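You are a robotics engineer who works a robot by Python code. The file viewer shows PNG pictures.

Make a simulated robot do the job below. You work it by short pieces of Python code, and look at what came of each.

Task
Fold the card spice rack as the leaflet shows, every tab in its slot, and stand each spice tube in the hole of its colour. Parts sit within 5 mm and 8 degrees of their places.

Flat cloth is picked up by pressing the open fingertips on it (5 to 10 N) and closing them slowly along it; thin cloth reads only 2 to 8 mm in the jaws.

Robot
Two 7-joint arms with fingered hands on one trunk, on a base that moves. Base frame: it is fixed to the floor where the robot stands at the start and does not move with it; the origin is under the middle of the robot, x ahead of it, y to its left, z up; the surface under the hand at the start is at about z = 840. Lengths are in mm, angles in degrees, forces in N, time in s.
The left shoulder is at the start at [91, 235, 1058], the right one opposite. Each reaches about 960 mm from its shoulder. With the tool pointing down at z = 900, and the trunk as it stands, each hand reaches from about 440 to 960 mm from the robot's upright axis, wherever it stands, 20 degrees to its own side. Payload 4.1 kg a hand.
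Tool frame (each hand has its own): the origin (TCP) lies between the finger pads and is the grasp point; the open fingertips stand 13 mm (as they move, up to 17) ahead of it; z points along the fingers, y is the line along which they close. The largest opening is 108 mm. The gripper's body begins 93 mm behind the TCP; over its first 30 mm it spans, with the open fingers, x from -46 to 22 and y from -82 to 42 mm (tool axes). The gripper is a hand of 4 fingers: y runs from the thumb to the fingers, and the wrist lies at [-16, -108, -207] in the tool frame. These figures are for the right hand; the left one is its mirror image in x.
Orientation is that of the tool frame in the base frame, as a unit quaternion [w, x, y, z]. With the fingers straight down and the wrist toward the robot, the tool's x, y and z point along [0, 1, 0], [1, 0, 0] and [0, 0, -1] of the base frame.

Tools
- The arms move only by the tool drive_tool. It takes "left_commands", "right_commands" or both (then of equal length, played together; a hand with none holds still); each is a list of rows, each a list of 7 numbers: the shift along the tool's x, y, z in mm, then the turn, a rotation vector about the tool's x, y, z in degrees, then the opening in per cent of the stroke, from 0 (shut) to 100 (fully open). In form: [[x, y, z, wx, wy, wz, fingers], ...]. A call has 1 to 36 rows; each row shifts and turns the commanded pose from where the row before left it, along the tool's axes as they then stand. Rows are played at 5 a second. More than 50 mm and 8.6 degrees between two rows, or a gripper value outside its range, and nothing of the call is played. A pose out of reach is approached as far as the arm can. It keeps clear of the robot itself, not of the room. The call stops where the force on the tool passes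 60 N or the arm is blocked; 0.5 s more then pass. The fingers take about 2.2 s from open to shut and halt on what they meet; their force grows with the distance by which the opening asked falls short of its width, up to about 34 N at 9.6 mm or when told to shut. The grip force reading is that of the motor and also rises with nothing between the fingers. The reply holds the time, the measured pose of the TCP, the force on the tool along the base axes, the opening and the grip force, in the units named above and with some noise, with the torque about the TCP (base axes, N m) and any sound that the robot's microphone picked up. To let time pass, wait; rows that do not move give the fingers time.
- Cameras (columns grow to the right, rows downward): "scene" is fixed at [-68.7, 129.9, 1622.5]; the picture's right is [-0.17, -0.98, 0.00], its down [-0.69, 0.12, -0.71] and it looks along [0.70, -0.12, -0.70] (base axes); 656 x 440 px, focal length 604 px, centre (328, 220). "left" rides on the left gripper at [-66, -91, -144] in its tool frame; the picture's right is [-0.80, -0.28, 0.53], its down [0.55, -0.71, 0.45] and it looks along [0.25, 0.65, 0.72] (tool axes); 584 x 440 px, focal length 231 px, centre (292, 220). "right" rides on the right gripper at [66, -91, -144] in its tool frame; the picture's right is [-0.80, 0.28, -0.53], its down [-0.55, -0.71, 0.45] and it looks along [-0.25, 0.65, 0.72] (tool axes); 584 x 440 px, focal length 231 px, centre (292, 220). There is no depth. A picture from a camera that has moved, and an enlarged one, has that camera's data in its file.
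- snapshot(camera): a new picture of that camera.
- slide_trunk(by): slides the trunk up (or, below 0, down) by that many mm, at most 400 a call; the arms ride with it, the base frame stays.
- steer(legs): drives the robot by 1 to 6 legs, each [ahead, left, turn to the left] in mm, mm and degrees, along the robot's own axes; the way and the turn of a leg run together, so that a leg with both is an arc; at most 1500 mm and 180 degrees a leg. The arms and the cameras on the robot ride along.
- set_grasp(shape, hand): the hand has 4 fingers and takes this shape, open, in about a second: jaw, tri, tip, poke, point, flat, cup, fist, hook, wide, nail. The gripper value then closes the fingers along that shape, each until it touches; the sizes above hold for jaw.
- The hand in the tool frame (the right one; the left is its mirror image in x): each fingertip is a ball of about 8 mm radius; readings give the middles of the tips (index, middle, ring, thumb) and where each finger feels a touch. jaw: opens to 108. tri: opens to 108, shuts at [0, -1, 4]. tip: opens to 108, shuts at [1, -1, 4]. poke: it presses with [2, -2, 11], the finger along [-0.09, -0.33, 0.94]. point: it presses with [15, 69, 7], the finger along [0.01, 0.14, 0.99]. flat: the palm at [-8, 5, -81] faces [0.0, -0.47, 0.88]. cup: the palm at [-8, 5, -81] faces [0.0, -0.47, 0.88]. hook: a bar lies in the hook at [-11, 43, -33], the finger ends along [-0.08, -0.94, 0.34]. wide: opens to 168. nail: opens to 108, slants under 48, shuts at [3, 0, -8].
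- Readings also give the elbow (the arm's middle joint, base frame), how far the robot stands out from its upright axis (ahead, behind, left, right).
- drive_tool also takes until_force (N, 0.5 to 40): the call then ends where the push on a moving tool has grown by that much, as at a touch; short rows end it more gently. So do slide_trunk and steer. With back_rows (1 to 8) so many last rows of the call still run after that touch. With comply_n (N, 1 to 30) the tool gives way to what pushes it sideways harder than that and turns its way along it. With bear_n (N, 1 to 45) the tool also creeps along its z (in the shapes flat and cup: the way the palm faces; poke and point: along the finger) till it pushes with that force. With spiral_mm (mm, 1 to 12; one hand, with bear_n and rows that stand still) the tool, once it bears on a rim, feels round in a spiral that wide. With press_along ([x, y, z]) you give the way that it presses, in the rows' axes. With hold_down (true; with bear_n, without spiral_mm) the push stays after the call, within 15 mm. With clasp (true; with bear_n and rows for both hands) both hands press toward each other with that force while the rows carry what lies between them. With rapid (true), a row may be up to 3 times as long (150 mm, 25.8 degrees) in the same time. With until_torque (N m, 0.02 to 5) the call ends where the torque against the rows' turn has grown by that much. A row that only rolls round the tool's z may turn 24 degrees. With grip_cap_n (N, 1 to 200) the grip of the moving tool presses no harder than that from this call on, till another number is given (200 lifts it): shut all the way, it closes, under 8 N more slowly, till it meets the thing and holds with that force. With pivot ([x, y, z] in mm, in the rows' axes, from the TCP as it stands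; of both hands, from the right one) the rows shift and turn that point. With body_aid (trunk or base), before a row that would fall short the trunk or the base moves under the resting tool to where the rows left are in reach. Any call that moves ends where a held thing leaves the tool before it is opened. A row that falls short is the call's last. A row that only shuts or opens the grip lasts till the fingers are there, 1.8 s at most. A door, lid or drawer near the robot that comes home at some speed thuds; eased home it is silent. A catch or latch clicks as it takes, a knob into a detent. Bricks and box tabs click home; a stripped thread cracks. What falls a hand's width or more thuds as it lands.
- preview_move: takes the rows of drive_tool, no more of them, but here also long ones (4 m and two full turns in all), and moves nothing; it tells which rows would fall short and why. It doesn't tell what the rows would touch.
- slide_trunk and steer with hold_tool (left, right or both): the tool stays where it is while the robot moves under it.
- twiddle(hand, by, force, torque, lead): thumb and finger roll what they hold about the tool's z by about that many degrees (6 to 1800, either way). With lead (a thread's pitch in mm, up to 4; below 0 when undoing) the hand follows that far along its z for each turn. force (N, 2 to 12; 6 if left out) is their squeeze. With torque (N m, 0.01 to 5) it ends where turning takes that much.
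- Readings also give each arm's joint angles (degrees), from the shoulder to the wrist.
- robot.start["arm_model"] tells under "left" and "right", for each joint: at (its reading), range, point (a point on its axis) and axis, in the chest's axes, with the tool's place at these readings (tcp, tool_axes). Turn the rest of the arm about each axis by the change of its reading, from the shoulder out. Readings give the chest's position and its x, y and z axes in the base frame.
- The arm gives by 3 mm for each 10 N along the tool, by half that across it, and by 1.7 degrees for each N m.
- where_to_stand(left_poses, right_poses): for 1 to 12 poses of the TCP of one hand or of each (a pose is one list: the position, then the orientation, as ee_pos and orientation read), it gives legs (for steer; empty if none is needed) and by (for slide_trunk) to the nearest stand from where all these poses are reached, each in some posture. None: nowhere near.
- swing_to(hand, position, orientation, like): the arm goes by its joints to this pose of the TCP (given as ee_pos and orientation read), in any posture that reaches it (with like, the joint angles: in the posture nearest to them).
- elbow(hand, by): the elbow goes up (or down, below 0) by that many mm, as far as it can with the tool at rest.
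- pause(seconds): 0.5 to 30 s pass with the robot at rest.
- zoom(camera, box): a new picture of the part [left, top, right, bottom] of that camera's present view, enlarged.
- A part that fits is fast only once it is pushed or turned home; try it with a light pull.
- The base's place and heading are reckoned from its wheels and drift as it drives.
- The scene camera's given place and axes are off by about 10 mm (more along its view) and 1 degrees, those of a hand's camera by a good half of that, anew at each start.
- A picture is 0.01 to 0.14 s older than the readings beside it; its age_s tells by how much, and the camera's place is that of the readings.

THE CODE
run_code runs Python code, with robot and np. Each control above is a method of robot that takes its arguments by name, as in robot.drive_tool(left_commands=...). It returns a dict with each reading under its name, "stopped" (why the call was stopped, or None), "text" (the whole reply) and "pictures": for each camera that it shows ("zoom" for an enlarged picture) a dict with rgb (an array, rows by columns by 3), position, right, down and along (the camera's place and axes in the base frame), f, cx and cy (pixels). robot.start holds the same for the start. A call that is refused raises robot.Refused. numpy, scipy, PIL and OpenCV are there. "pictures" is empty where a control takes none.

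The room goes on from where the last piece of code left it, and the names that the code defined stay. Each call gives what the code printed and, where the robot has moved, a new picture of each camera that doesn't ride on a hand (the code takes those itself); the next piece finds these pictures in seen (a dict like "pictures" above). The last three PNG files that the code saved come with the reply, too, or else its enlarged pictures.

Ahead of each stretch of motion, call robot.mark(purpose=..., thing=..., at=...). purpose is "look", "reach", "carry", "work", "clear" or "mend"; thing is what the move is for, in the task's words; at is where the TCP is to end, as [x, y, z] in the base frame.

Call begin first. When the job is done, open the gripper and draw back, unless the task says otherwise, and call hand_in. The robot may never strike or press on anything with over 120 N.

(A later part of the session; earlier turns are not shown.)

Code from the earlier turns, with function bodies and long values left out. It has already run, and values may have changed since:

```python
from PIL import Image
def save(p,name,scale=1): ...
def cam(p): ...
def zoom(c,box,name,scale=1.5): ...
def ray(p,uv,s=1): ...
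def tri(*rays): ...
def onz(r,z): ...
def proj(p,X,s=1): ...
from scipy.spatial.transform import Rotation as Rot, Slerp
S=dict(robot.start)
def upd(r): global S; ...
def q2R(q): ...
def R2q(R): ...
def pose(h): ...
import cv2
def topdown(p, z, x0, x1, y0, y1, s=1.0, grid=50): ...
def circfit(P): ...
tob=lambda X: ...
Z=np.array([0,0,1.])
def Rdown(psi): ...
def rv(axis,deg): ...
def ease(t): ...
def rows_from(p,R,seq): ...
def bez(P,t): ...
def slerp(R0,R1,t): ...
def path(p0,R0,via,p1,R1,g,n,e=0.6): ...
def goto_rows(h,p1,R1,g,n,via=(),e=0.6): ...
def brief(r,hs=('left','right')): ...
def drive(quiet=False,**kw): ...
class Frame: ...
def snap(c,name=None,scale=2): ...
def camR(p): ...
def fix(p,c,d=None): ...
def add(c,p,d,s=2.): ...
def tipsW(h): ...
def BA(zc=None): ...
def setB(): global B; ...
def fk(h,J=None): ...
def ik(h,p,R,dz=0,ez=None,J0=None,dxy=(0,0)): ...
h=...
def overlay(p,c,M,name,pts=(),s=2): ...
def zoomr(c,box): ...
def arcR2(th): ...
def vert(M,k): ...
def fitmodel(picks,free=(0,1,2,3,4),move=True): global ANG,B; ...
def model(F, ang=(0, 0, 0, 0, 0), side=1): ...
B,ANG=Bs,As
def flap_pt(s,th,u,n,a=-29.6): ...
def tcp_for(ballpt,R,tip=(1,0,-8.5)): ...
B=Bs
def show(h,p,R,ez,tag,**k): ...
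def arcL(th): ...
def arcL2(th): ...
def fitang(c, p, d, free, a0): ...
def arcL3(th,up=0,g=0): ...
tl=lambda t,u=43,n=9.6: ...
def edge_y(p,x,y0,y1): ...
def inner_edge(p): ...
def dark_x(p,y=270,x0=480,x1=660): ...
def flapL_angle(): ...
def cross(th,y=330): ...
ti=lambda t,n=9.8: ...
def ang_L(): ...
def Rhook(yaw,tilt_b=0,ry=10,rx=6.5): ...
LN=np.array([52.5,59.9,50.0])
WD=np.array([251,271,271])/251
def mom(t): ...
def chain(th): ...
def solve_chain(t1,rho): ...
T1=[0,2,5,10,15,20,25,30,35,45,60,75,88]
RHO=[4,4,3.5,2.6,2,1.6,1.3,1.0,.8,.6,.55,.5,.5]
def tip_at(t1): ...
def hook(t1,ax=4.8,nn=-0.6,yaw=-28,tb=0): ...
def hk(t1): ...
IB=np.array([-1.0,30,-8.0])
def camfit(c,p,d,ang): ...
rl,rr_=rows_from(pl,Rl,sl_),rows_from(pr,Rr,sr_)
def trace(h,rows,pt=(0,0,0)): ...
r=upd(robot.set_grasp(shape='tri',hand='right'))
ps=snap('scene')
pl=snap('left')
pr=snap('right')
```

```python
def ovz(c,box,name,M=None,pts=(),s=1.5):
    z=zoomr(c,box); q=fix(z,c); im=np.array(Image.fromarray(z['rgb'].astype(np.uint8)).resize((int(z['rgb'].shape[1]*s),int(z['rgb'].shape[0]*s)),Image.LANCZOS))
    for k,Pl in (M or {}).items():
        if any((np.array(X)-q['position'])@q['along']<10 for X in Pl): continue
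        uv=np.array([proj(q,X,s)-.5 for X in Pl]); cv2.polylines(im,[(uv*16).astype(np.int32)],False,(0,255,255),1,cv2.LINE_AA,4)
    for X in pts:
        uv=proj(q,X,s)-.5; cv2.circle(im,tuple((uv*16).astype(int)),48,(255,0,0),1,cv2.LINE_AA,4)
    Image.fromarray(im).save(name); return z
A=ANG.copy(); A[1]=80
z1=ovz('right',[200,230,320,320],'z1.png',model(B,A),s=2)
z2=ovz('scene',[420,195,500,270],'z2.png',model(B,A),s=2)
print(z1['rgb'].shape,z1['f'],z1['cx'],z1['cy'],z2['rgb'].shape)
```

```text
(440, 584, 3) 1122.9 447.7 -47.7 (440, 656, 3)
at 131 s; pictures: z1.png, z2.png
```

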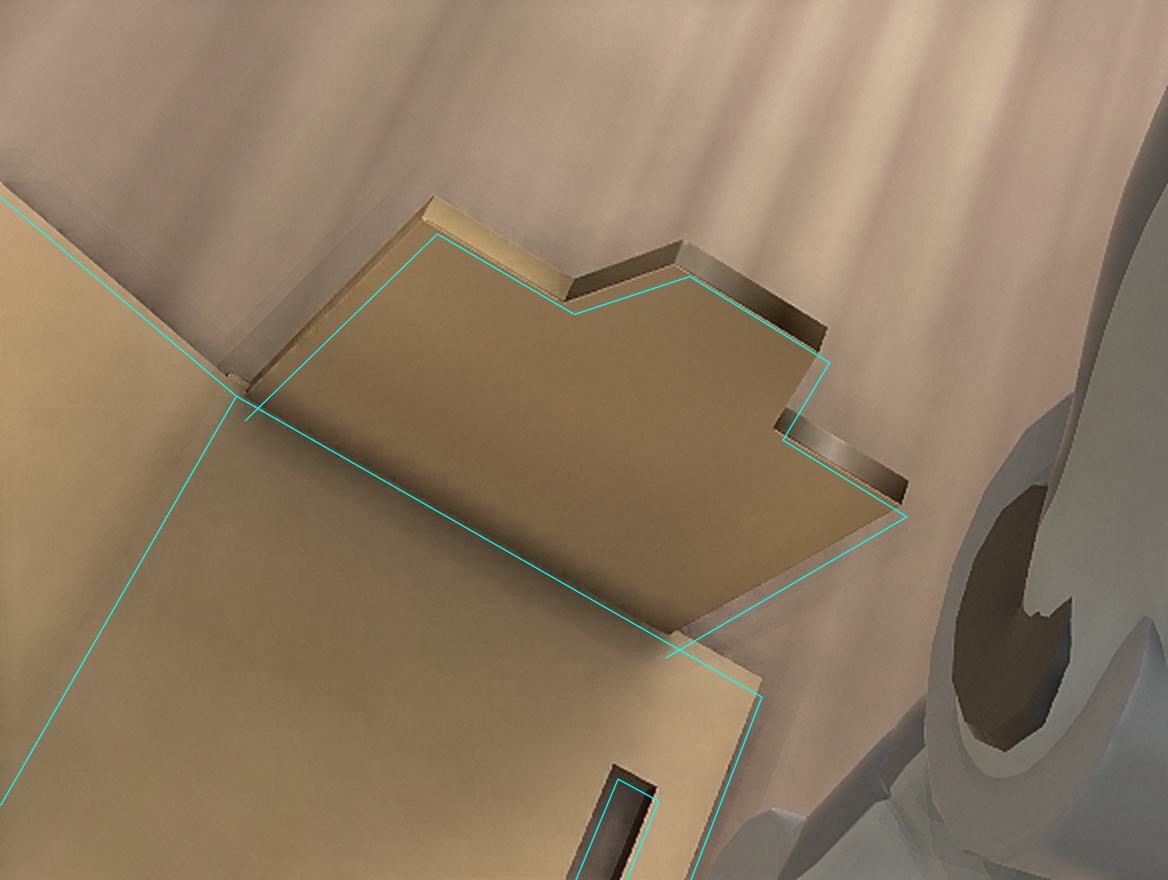

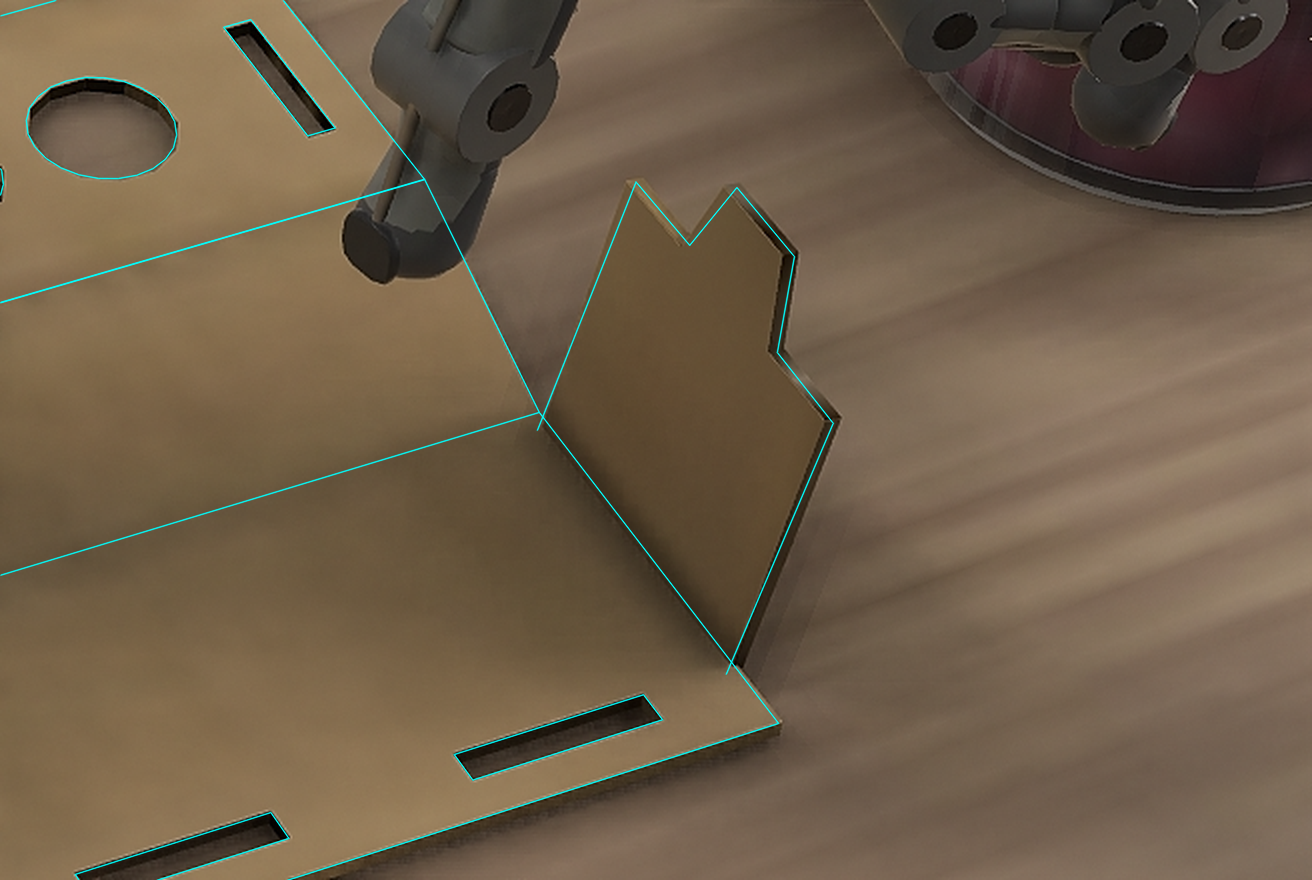

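```python
ANG[1]=81
RQ=rv(B.a,7)@Rdown(B.psi-90)
pg=flap_pt(-1,81,39,0,a=-29.6)-RQ@np.array([0,0,4.])
print(B.l(pg))
Rk=Rdown(B.psi-20)@rv([0,1,0],-5)@rv([1,0,0],25)
IB=np.array([-0.5,29.7,-7.7])
pk=B.w(175,62,12)-Rk@IB
n=10
rr=goto_rows('right',pg,RQ,lambda t:100-80*t,n)
rl=goto_rows('left',pk,Rk,41,n)
print(robot.preview_move(left_commands=rl,right_commands=rr)['text'])
robot.mark(purpose='reach',thing='right end flap of the card rack',at=pg.tolist())
r=drive(left_commands=rl+[[0]*6+[41]]*3,right_commands=rr+[[0]*6+[0]]*3,grip_cap_n=30)
print([B.l(t) for t in tipsW('right')]); print([B.l(t) for t in tipsW('left')])
z2=ovz('scene',[400,175,500,270],'z2.png',model(B,ANG),s=1.5)
pl=snap('left'); overlay(pl,'left',model(B,ANG),'l.png')
pr=snap('right'); overlay(pr,'right',model(B,ANG),'r.png')
```

```text
[ -29.6 -132.2   43.3]
every row is in reach
left fingertips at the last pose, as now bent (base frame): [[791.0, -1.0, 854.0], [781.0, 16.0, 906.0], [783.0, 33.0, 914.0], [737.0, 10.0, 880.0]]
right fingertips at the last pose, as now bent (base frame): [[654.0, -289.0, 875.0], [637.0, -294.0, 874.0], [607.0, -239.0, 947.0], [614.0, -177.0, 892.0]]
t 136.1 stopped: None
  left [761.7, 2.7, 860.3] [-0.135, 0.743, 0.632, -0.173] F [0.0, -0.6, -0.2] T [0.02, 0.01, -0.02] w 44.5 g 0.1 tips [[-0.5, 29.7, -7.7], [9.6, -3.3, -50.5], [26.4, -8.3, -59.4], [0.8, -31.2, -7.7]] J [93.8, 25.5, -80.9, 60.2, 93.6, -74.4, 46.0]
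  right [633.2, -235.1, 887.3] [-0.058, 0.993, 0.106, -0.008] F [0.6, -0.8, -0.5] T [-0.01, -0.01, -0.01] w 0.0 g 30.3 tips [[8.5, 4.9, 3.8], [-10.8, 3.3, 3.2], [-27.6, -5.4, -70.1], [0.9, -8.3, 2.3]] J [97.5, 55.6, -89.5, 88.4, -97.3, 100.8, -52.8]
  > left_mean force [0.05, 0.45, -0.14]
  > right_mean force [0.13, -0.14, 0.39]
  > right_touch [[9.6, 1.2, 4.4], [-10.4, 0.3, 2.6], None, [1.2, -2.3, 3.0]]
  > left joints allow a turn about the tool's z of [50.0, -40.0]
  > right joints allow a turn about the tool's z of [260.0, -100.0]
[array([ -21.8, -137.7,   41.6]), array([ -41.1, -136.2,   42.4]), array([ -57.6, -136.1,  116.3]), array([ -29.4, -124.8,   44.6])]
[array([173.7,  60.4,  13.5]), array([167.6,  78.2,  65.1]), array([173. ,  95. ,  73.8]), array([123.2,  82.9,  38.9])]
at 136 s; pictures: scene, z2.png, l.png, r.png
```

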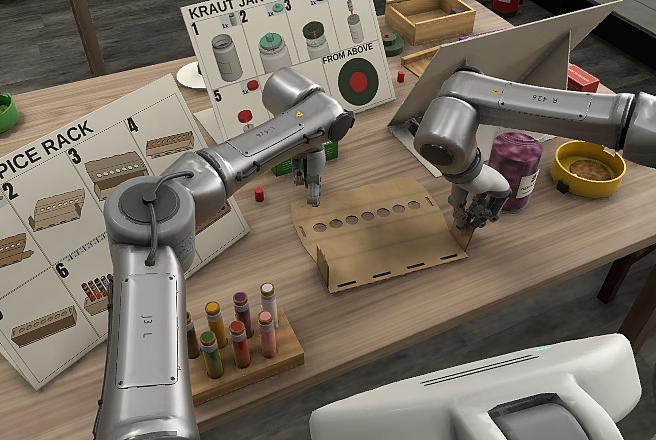

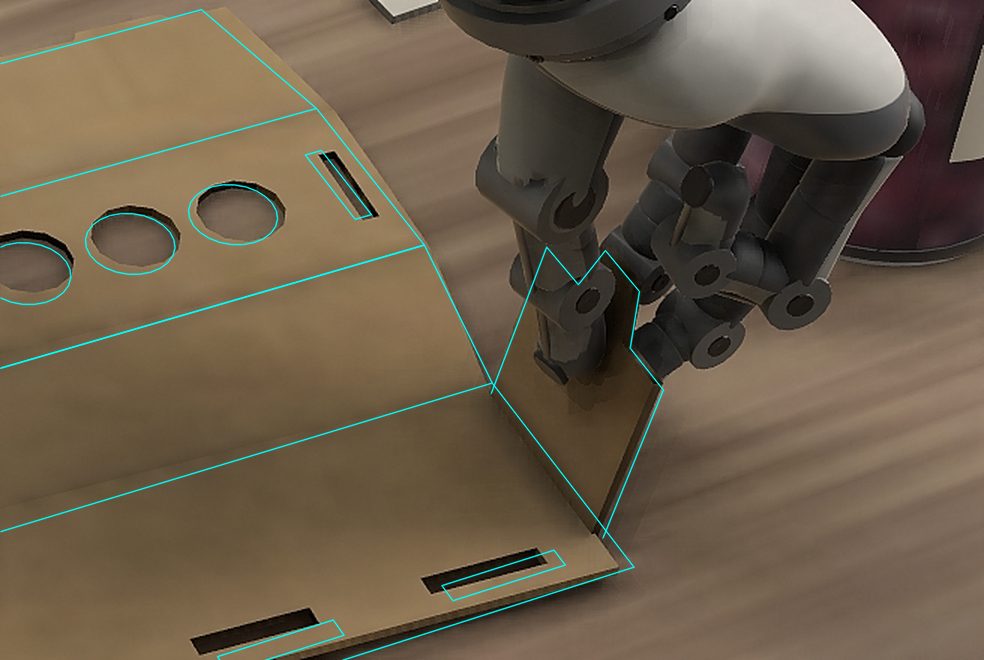

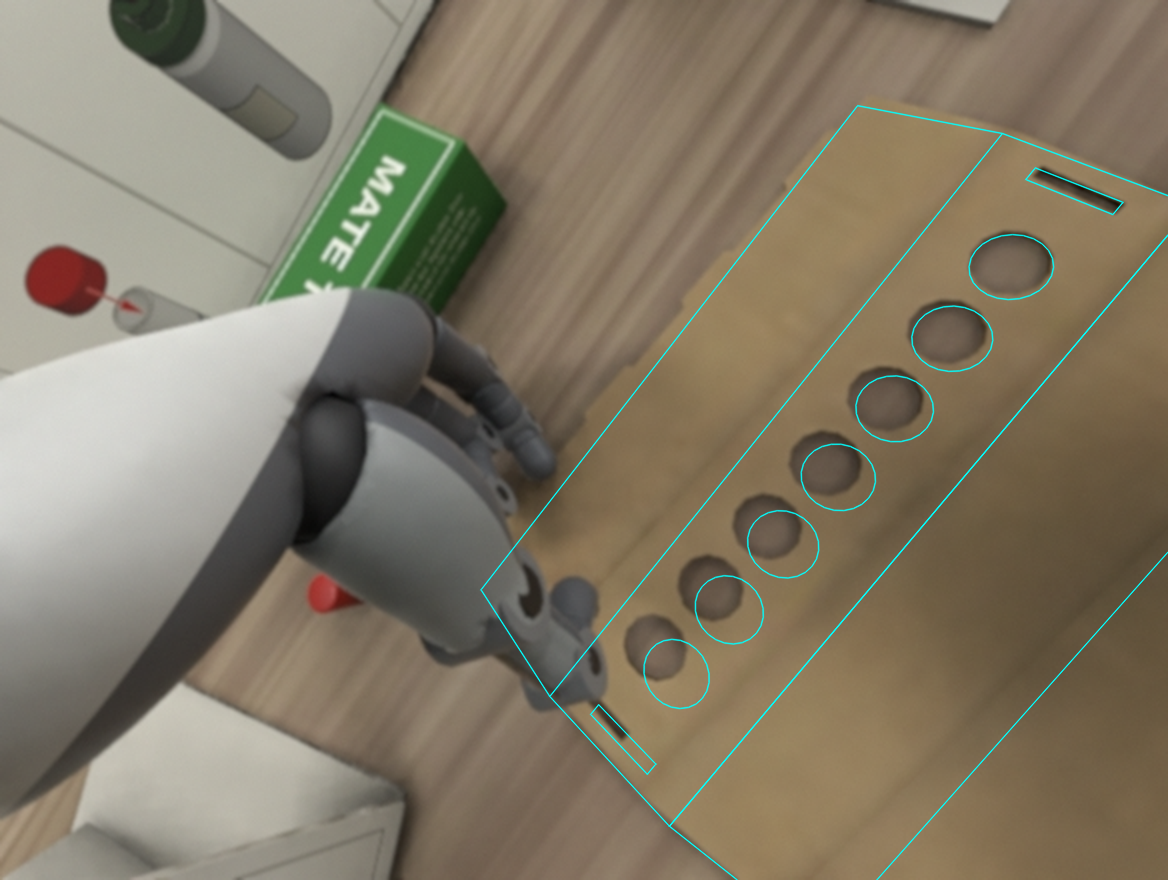

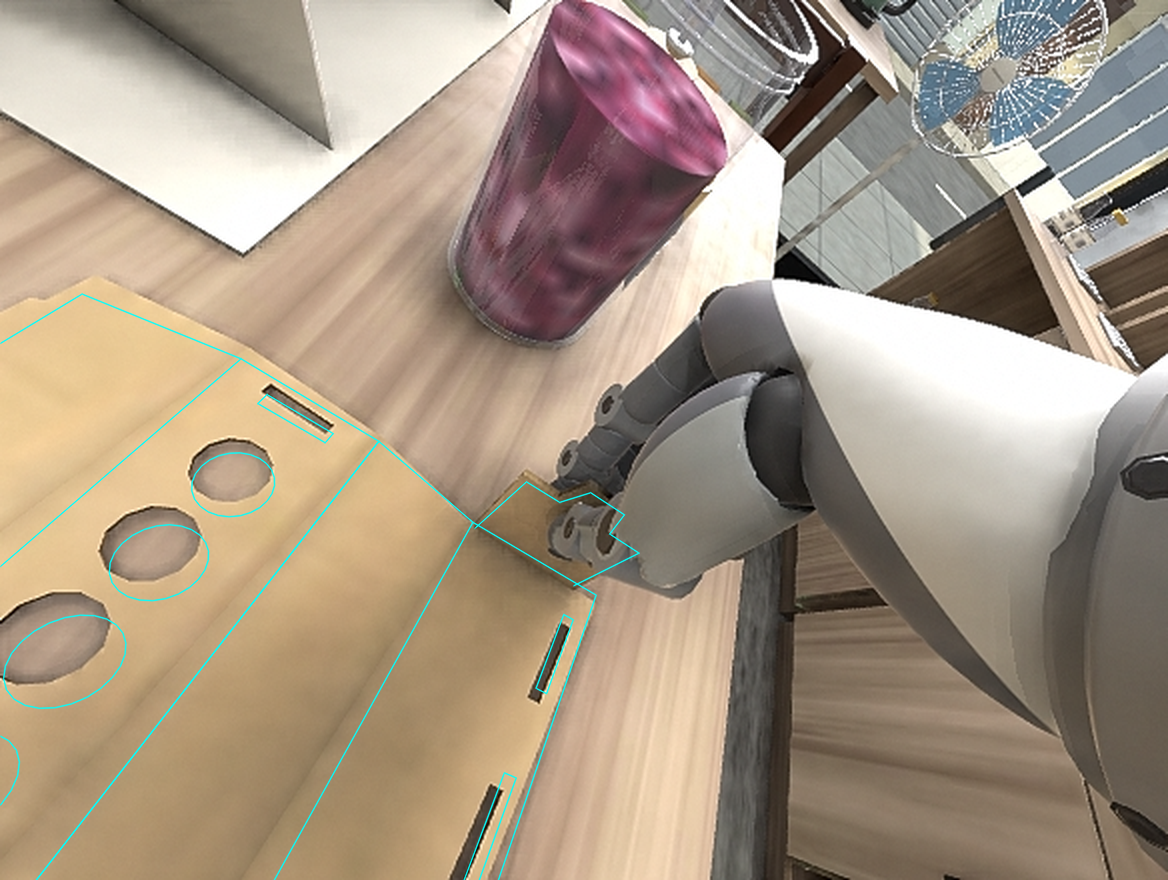

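```python
fitmodel([('left',pl,{'H0':(655,647),'H1':(711,587),'H2':(767,527),'H3':(825,463),'H4':(886,399),'H5':(947,332),'H6':(1010,264)}),
          ('right',pr,{'H6':(231,470),'H5':(150,543)})],free=())
print([B.l(t) for t in tipsW('right')]); print([B.l(t) for t in tipsW('left')])
ps=snap('scene'); 
z2=ovz('scene',[280,160,490,300],'z2.png',model(B,ANG),s=2)
z1=ovz('left',[220,180,340,270],'z1.png',model(B,ANG),s=1.5)
```

```text
B [640.6 -95.3 841.3] 9.63 ang [91.5 81.   0.   0.   0. ] res mm [ 0.6  0.3  0.   0.1  0.  -0.7 -0.1 -0.6 -0.9 -1.3 -1.1 -1.6 -1.3 -2.4  0.7  2.9  2.   3.4]
[array([ -22. , -140.6,   41.6]), array([ -41.4, -140. ,   42.4]), array([ -57.9, -140.7,  116.3]), array([ -30.2, -128.1,   44.6])]
[array([164.2,  66.2,  13.5]), array([157.3,  83.8,  65.1]), array([161.9, 100.8,  73.8]), array([112.6,  86.4,  38.9])]
at 136 s; pictures: z2.png, z1.png
```

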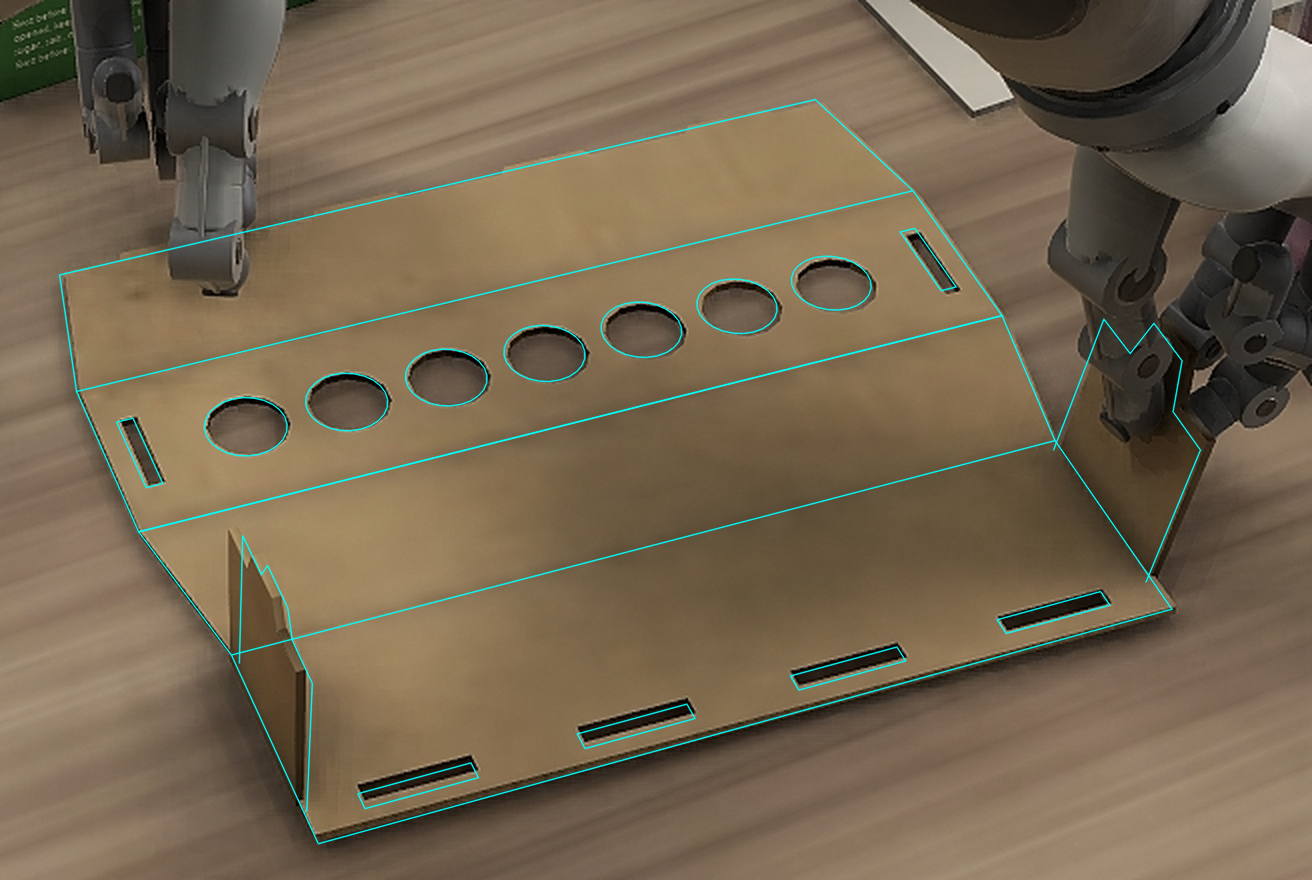

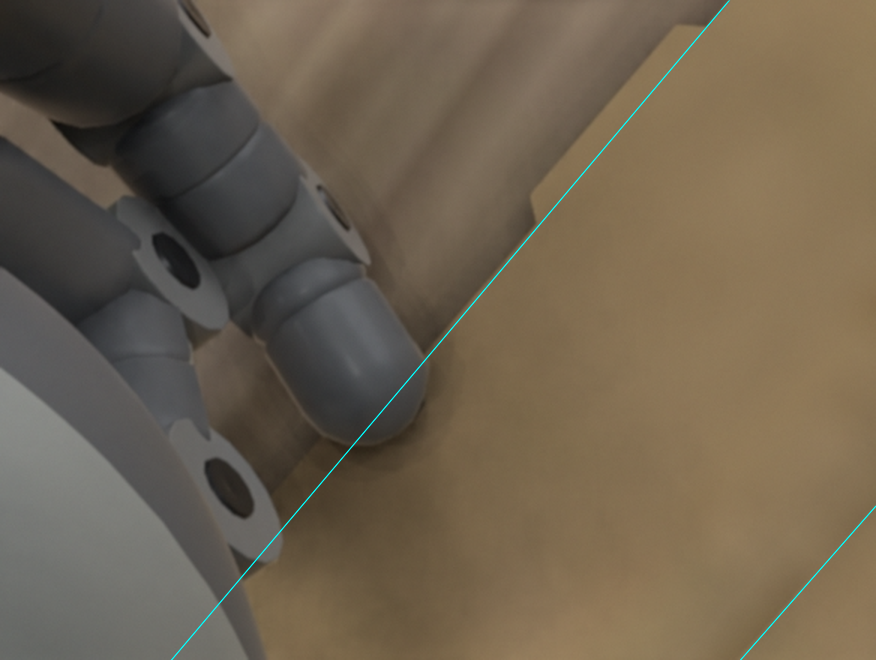

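```python
p0,R0=pose('right'); piv=B.w(-69.6,0,2)
pL,RL=pose('left')
sr=[];sl=[];n=10
for i in range(1,n+1):
    t=ease(max(0,(i-1.5)/(n-1.5))); Q=rv(B.b,-8.5*t)
    sr.append((piv+Q@(p0-piv)-Z*3*t,Q@R0,0))
    t=ease(min(1,i/3)); sl.append((pL+B.a*10*t-B.b*4*t-Z*1.0*t,RL,41))
robot.mark(purpose='work',thing='card rack: tip it to raise the far edge',at=sr[-1][0].tolist())
r=drive(left_commands=rows_from(pL,RL,sl),right_commands=rows_from(p0,R0,sr))
print([B.l(t) for t in tipsW('right')]); print([B.l(t) for t in tipsW('left')])
z2=ovz('scene',[280,160,490,300],'z2.png',model(B,ANG),s=2)
pl=snap('left'); overlay(pl,'left',model(B,ANG),'l.png')
pr=snap('right'); overlay(pr,'right',model(B,ANG),'r.png')
```

```text
t 138.6 stopped: None
  left [773.1, 1.6, 857.0] [-0.135, 0.743, 0.632, -0.173] F [0.4, -0.2, -0.9] T [-0.02, 0.01, -0.02] w 44.5 g 0.0 tips [[-0.5, 29.7, -7.7], [9.6, -3.3, -50.5], [26.4, -8.3, -59.4], [0.8, -31.2, -7.7]] J [93.8, 23.0, -80.4, 54.8, 93.8, -74.8, 42.9]
  right [626.7, -235.5, 888.8] [-0.066, 0.99, 0.11, 0.066] F [-0.7, 0.0, -0.3] T [0.01, 0.02, 0.03] w 0.0 g 30.0 tips [[8.5, 4.9, 3.8], [-10.8, 3.3, 3.2], [-27.1, -3.7, -71.6], [0.9, -8.3, 2.3]] J [97.3, 59.5, -88.5, 97.1, -101.6, 96.9, -44.6]
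  > right_touch [[9.5, 0.8, 3.7], [-9.2, -0.8, 3.1], None, [-0.2, -2.1, 3.2]]
  > left joints allow a turn about the tool's z of [40.0, -40.0]
  > right joints allow a turn about the tool's z of [240.0, -100.0]
[array([ -28. , -139.9,   44.4]), array([ -47.2, -139.3,   42.4]), array([ -74.1, -142.3,  114.3]), array([ -36.5, -127.4,   46.3])]
[array([175.2,  63.2,  10.2]), array([168.3,  80.8,  61.8]), array([173. ,  97.8,  70.5]), array([123.7,  83.4,  35.6])]
at 139 s; pictures: scene, z2.png, l.png, r.png
```

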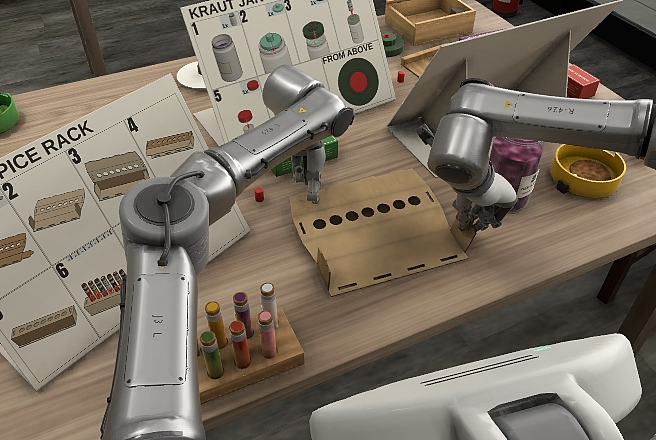

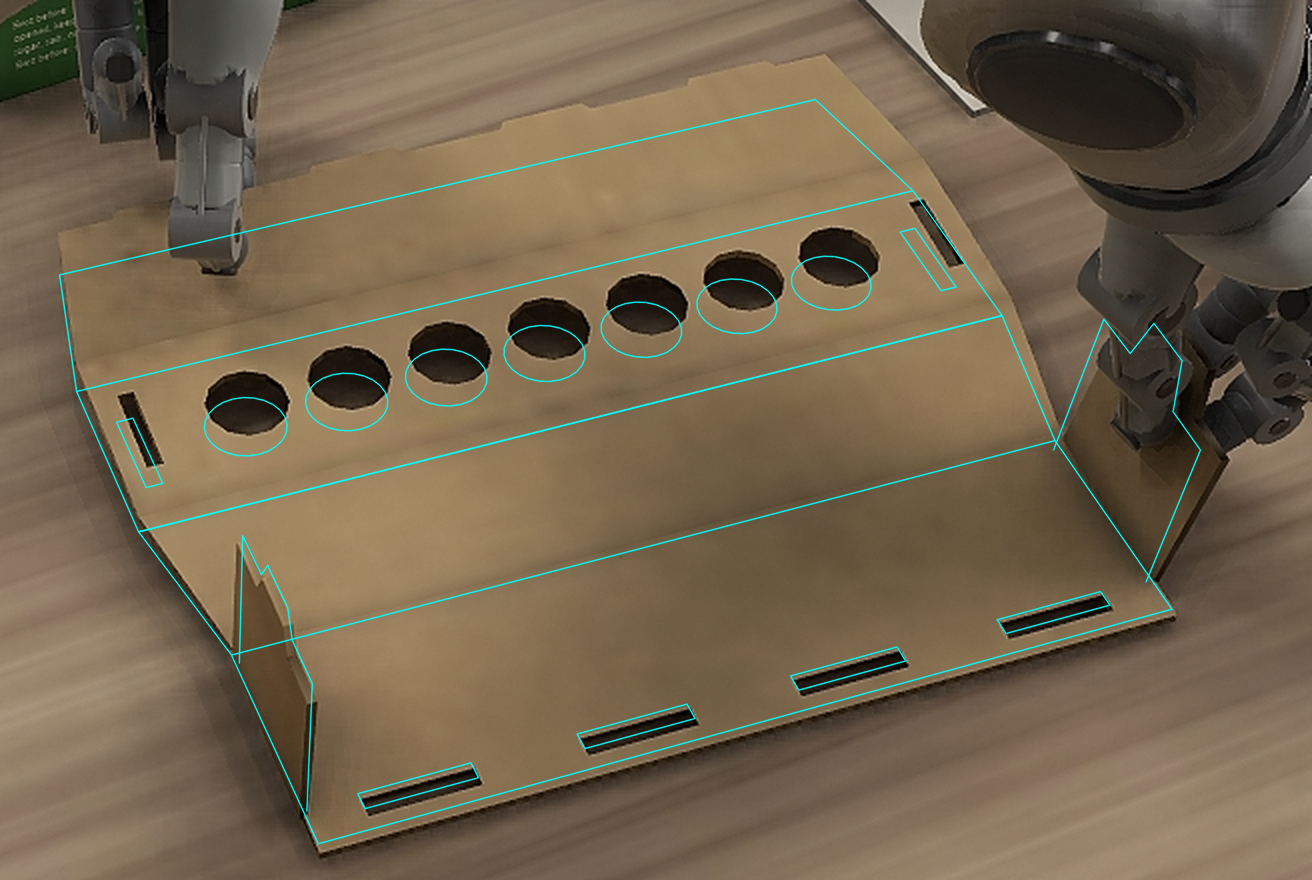

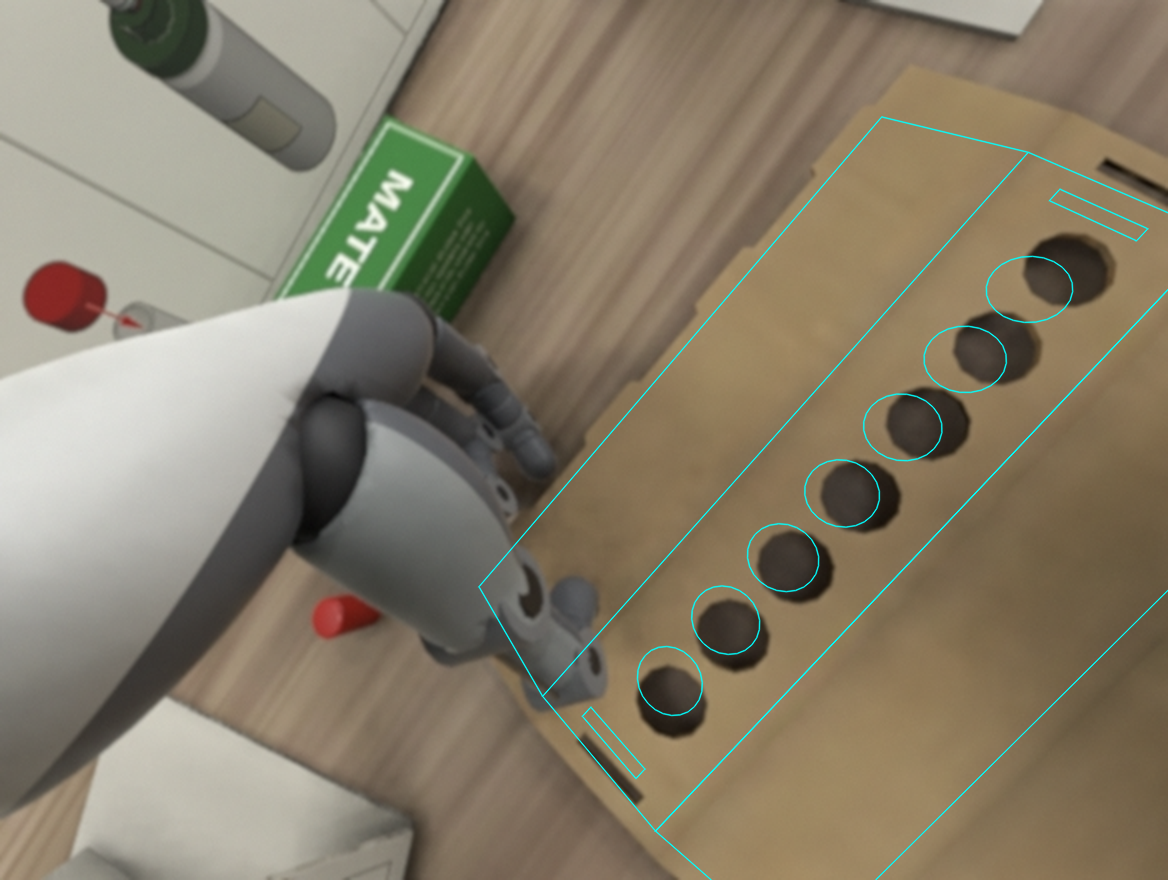

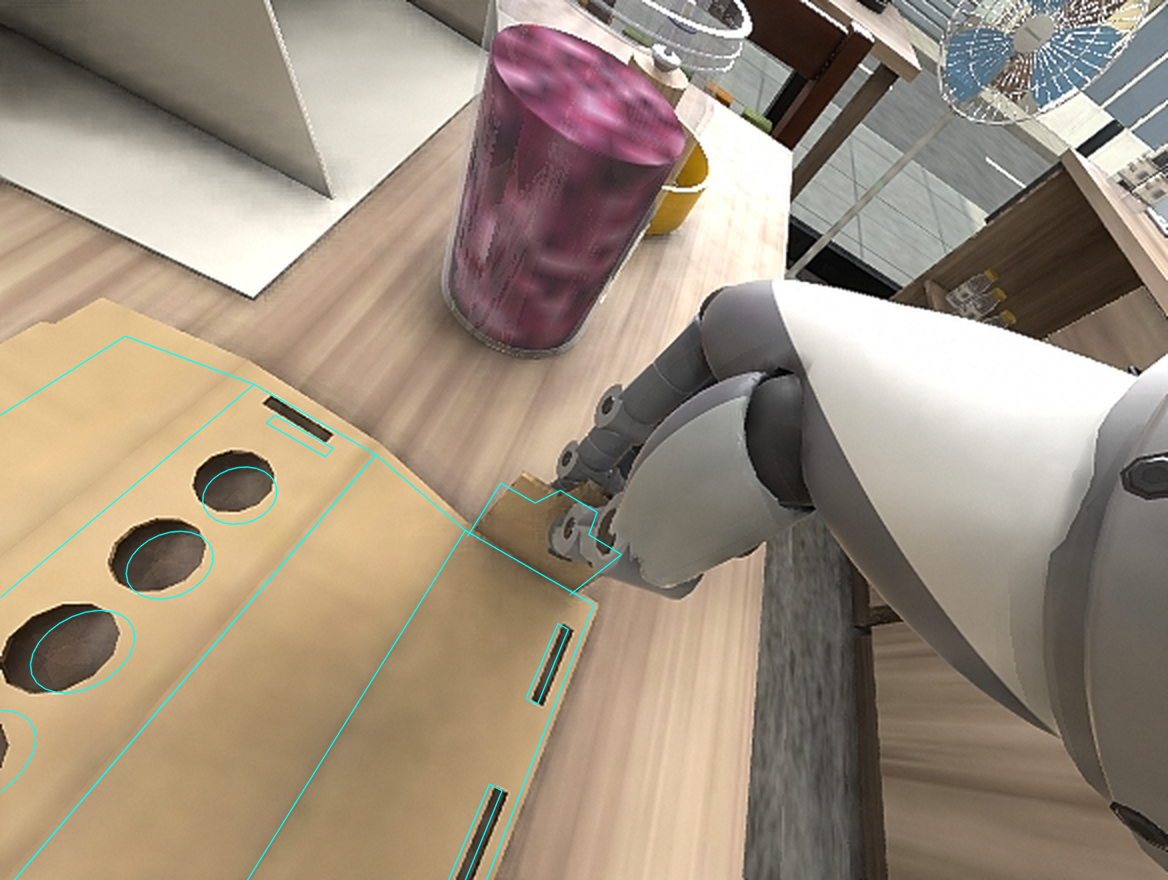

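```python
qs,ql,qr=fix(z2,'scene'),fix(pl,'left'),fix(pr,'right')
def T(*obs):
    A=np.zeros((3,3));b=np.zeros(3);rs=[]
    for q,uv in obs:
        d=q['along']+q['right']*(uv[0]/2-q['cx'])/q['f']+q['down']*(uv[1]/2-q['cy'])/q['f']; d=d/np.linalg.norm(d); P=np.eye(3)-np.outer(d,d); A+=P; b+=P@q['position']; rs.append((P,q['position']))
    X=np.linalg.solve(A,b); return X,[round(float(np.linalg.norm(P@(X-o))),1) for P,o in rs]
for nm,obs in dict(FEr=[(qs,(826,56)),(ql,(909,64)),(qr,(106,298))],H6=[(qs,(838,257)),(ql,(1069,269)),(qr,(234,481))],H0=[(qs,(247,403)),(ql,(671,701))],tab=[(qs,(313,165)),(ql,(585,438))]).items():
    X,e=T(*obs); print(nm,B.l(X),e)
```

```text
FEr [ 161.2 -126.9   22.7] [1.9, 0.7, 1.3]
H6 [ 80.5 -93.5  16.4] [1.6, 1.1, 1.4]
H0 [79.4 93.8 14.6] [0.1, 0.1]
tab [162.3  44.7  23.2] [0.4, 0.4]
at 139 s; pictures: none, as the robot has not moved
```

```python
p0,R0=pose('right'); piv=B.w(-69.6,0,-1)
pL,RL=pose('left')
sr=[];sl=[];n=8
for i in range(1,n+1):
    t=ease(min(1,i/4)); Q=rv(B.b,-2.0*t)
    sr.append((piv+Q@(p0-piv),Q@R0,0))
    t=ease(i/n); sl.append((pL-B.a*29*t-B.b*2*t+Z*0.7*t,RL,41))
robot.mark(purpose='reach',thing='far edge of the card sheet, from below',at=sl[-1][0].tolist())
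r=drive(left_commands=rows_from(pL,RL,sl),right_commands=rows_from(p0,R0,sr))
print([B.l(t) for t in tipsW('right')]); print([B.l(t) for t in tipsW('left')])
z2=ovz('scene',[280,160,490,300],'z2.png',model(B,ANG),s=2)
pl=snap('left'); overlay(pl,'left',model(B,ANG),'l.png')
```

```text
t 140.7 stopped: None
  left [743.1, -5.6, 857.8] [-0.135, 0.743, 0.632, -0.173] F [0.2, 0.2, 0.6] T [-0.02, 0.01, -0.03] w 44.5 g 0.1 tips [[-0.5, 29.7, -7.7], [9.6, -3.3, -50.5], [26.4, -8.3, -59.4], [0.8, -31.2, -7.7]] J [93.5, 27.3, -80.7, 66.7, 92.2, -74.2, 50.8]
  right [625.4, -236.7, 890.4] [-0.066, 0.988, 0.112, 0.081] F [0.2, 0.0, -0.1] T [-0.03, 0.06, -0.02] w 0.0 g 30.1 tips [[8.5, 4.9, 3.8], [-9.0, 4.0, 3.7], [-27.1, -3.7, -71.6], [0.9, -8.3, 2.3]] J [97.4, 60.1, -88.4, 98.7, -102.6, 96.3, -43.0]
  > right_touch [[8.8, -0.1, 3.4], [-8.2, -0.3, 3.0], None, [0.8, -3.5, 3.2]]
  > left joints allow a turn about the tool's z of [60.0, -50.0]
  > right joints allow a turn about the tool's z of [240.0, -100.0]
[array([ -29.3, -140.9,   46.3]), array([ -46.6, -140.8,   43.4]), array([ -77.6, -143.2,  114.8]), array([ -38. , -128.3,   47.9])]
[array([144.5,  61.2,  11. ]), array([137.6,  78.7,  62.6]), array([142.2,  95.7,  71.3]), array([92.9, 81.4, 36.4])]
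at 141 s; pictures: scene, z2.png, l.png
```

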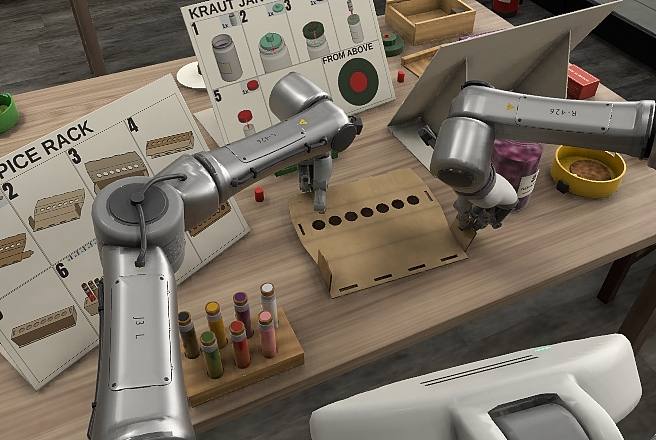

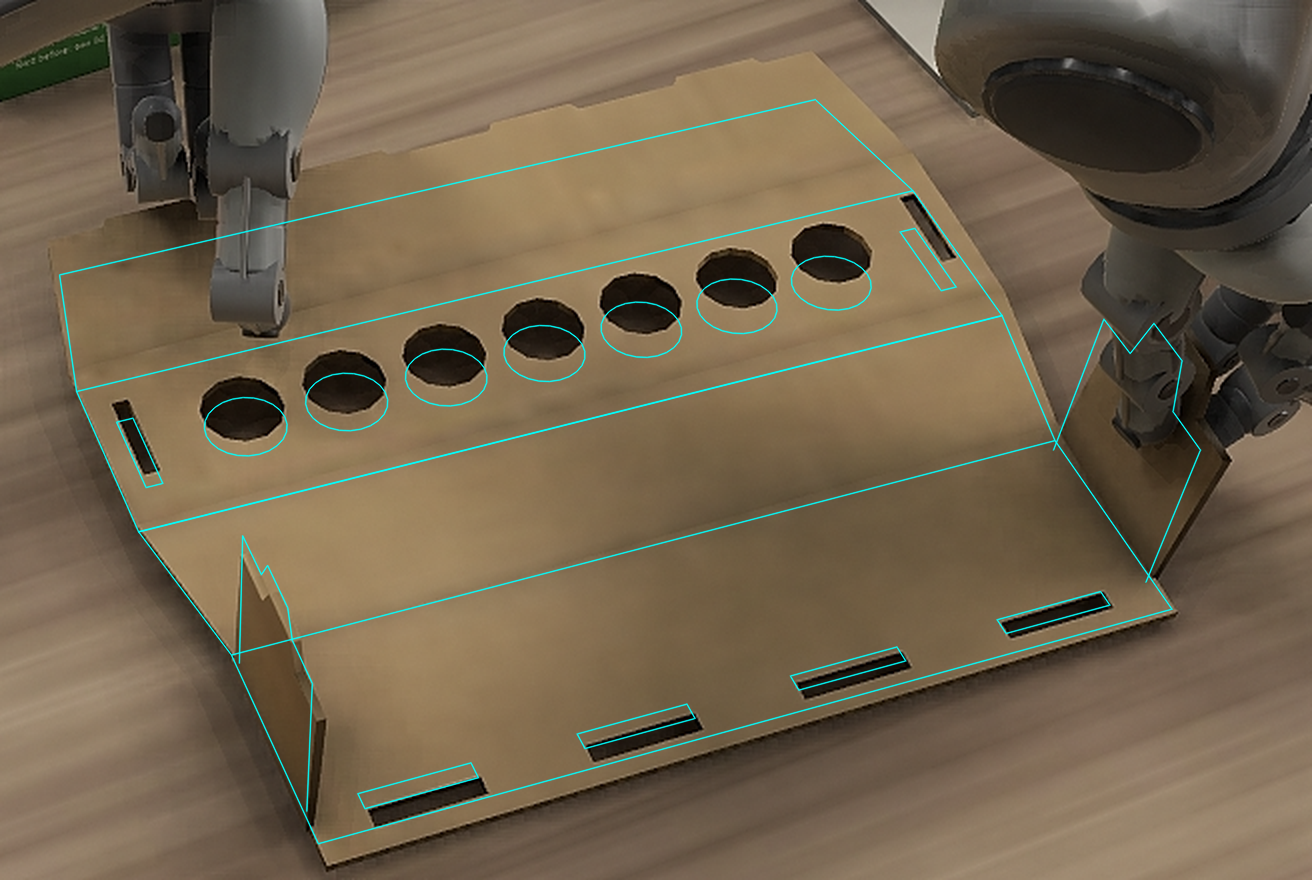

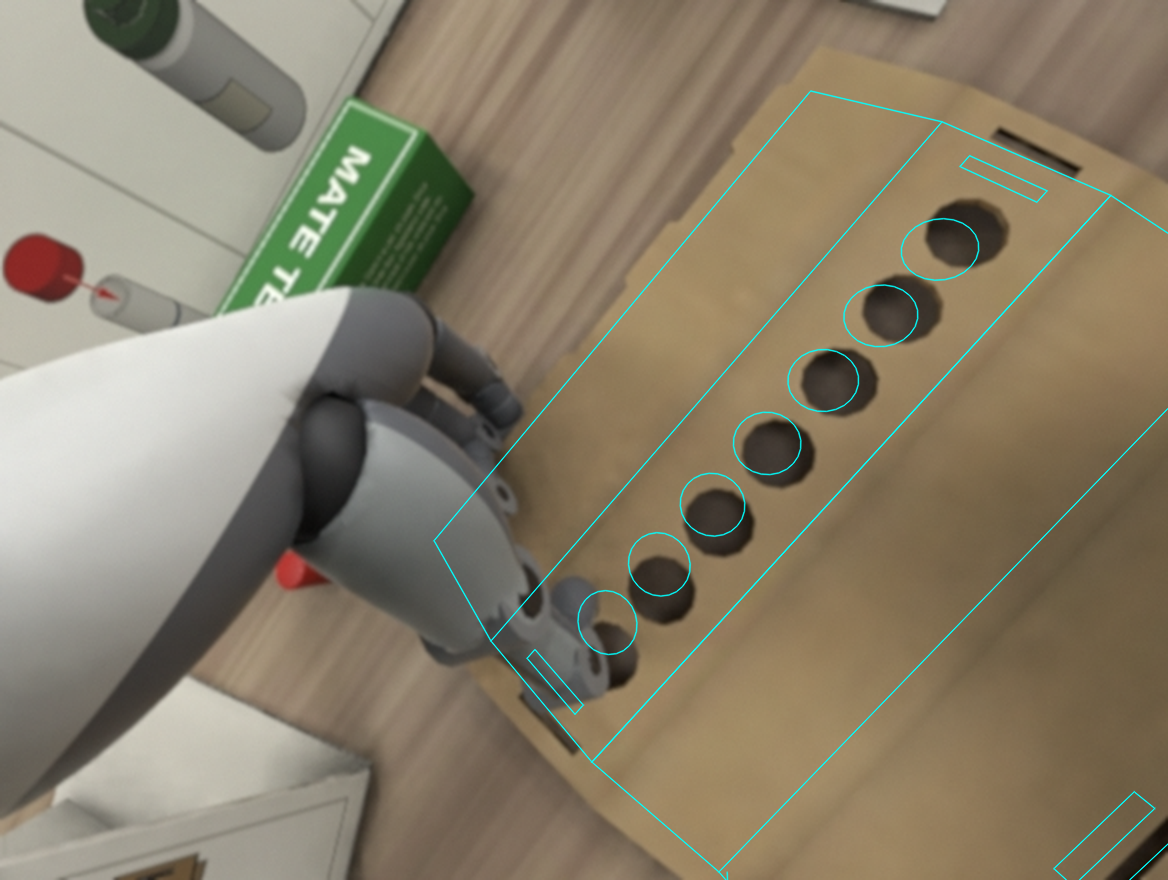

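```python
p0,R0=pose('right'); piv=B.w(-69.6,0,-1)
sr=[];n=6
for i in range(1,n+1):
    t=ease(i/n); Q=rv(B.b,6.5*t); sr.append((piv+Q@(p0-piv),Q@R0,0))
robot.mark(purpose='work',thing='right end flap of the card rack: set it upright',at=(sr[-1][0]+B.b*13).tolist())
r=drive(right_commands=rows_from(p0,R0,sr))
p0,R0=pose('right'); c=np.mean(tipsW('right')[[0,1,3,3]],axis=0); print('grip',B.l(c))
h=B.l(c)[2]-0.85
cr=c-Z*h+B.b*h*np.tan(np.radians(9))
sr=[(p0,R0,0)]*2;n=7
for i in range(1,n+1):
    t=ease(i/n); c1=cr+rv(B.a,-18*t)@(c-cr); Q=rv(B.a,-11*t); sr.append((c1+Q@(p0-c),Q@R0,0))
r=drive(right_commands=rows_from(p0,R0,sr),bear_n=6)
print([B.l(t) for t in tipsW('right')]); print([B.l(t) for t in tipsW('left')])
z2=ovz('scene',[280,160,490,300],'z2.png',model(B,ANG),s=2)
pl=snap('left'); overlay(pl,'left',model(B,ANG),'l.png')
pr=snap('right'); overlay(pr,'right',model(B,ANG),'r.png')
```

```text
t 142.4 stopped: None
  right [630.9, -234.5, 887.3] [-0.062, 0.992, 0.106, 0.03] F [-0.1, 0.0, 0.4] T [-0.03, 0.02, 0.03] w 0.0 g 29.5 tips [[8.5, 4.9, 3.8], [-10.1, 5.6, 3.6], [-27.1, -3.7, -71.6], [0.9, -8.3, 2.3]] J [97.3, 57.4, -88.8, 92.6, -99.4, 98.8, -48.4]
  > right_touch [[9.2, -0.6, 3.7], [-8.7, 0.1, 4.3], None, [0.7, -2.9, 2.7]]
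  > right joints allow a turn about the tool's z of [240.0, -100.0]
Traceback (most recent call last):
  File "code83", line 8, in <module>
    p0,R0=pose('right'); c=np.mean(tipsW('right')[[0,1,3,3]],axis=0); print('grip',B.l(c))
                                   ~~~~~~~~~~~~~~^^^^^^^^^^^
TypeError: list indices must be integers or slices, not list
at 142 s; pictures: scene
```

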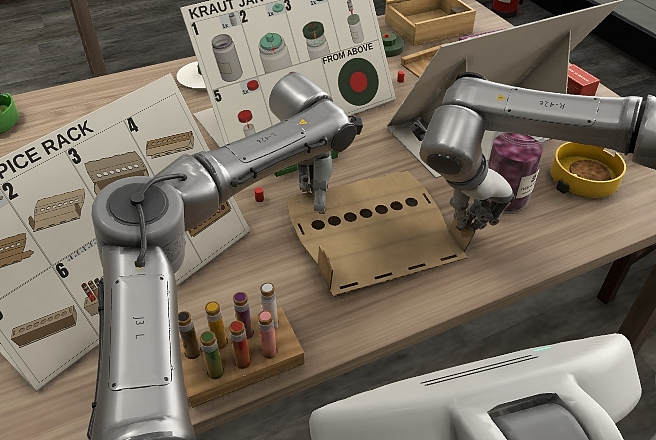

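```python
p0,R0=pose('right'); c=np.mean(np.array(tipsW('right'))[[0,1,3,3]],axis=0); print('grip',B.l(c))
h=B.l(c)[2]-0.85
cr=c-Z*h+B.b*h*np.tan(np.radians(9))
sr=[(p0,R0,0)]*2;n=7
for i in range(1,n+1):
    t=ease(i/n); c1=cr+rv(B.a,-18*t)@(c-cr); Q=rv(B.a,-11*t); sr.append((c1+Q@(p0-c),Q@R0,0))
print(B.l(sr[-1][0]))
r=drive(right_commands=rows_from(p0,R0,sr),bear_n=6)
print([B.l(t) for t in tipsW('right')]); print([B.l(t) for t in tipsW('left')])
z2=ovz('scene',[280,160,490,300],'z2.png',model(B,ANG),s=2)
pl=snap('left'); overlay(pl,'left',model(B,ANG),'l.png')
pr=snap('right'); overlay(pr,'right',model(B,ANG),'r.png')
```

```text
grip [ -32.7 -133.8   43.2]
[ -32.9 -121.7   46.3]
t 144.7 stopped: None
  right [627.9, -221.1, 885.4] [0.034, 0.993, 0.112, 0.035] F [0.6, -1.4, 7.2] T [-0.07, 0.02, 0.0] w 0.0 g 29.5 tips [[9.8, 3.9, 4.2], [-8.9, 5.0, 3.7], [-27.1, -3.7, -71.6], [0.9, -8.3, 2.3]] J [100.0, 50.5, -92.5, 92.5, -103.7, 105.7, -44.1]
  > right_touch [[9.9, 0.4, 3.7], [-7.6, -0.3, 3.5], None, [1.0, -3.4, 2.4]]
  > right joints allow a turn about the tool's z of [240.0, -110.0]
[array([ -23.3, -125.5,   40.8]), array([ -42. , -127.7,   40.2]), array([ -65.5, -114.7,  113.4]), array([ -33. , -113.8,   41.2])]
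[array([144.1,  61.4,  11.2]), array([137.2,  79. ,  62.8]), array([141.8,  96. ,  71.5]), array([92.6, 81.6, 36.6])]
at 145 s; pictures: scene, z2.png, l.png, r.png
```

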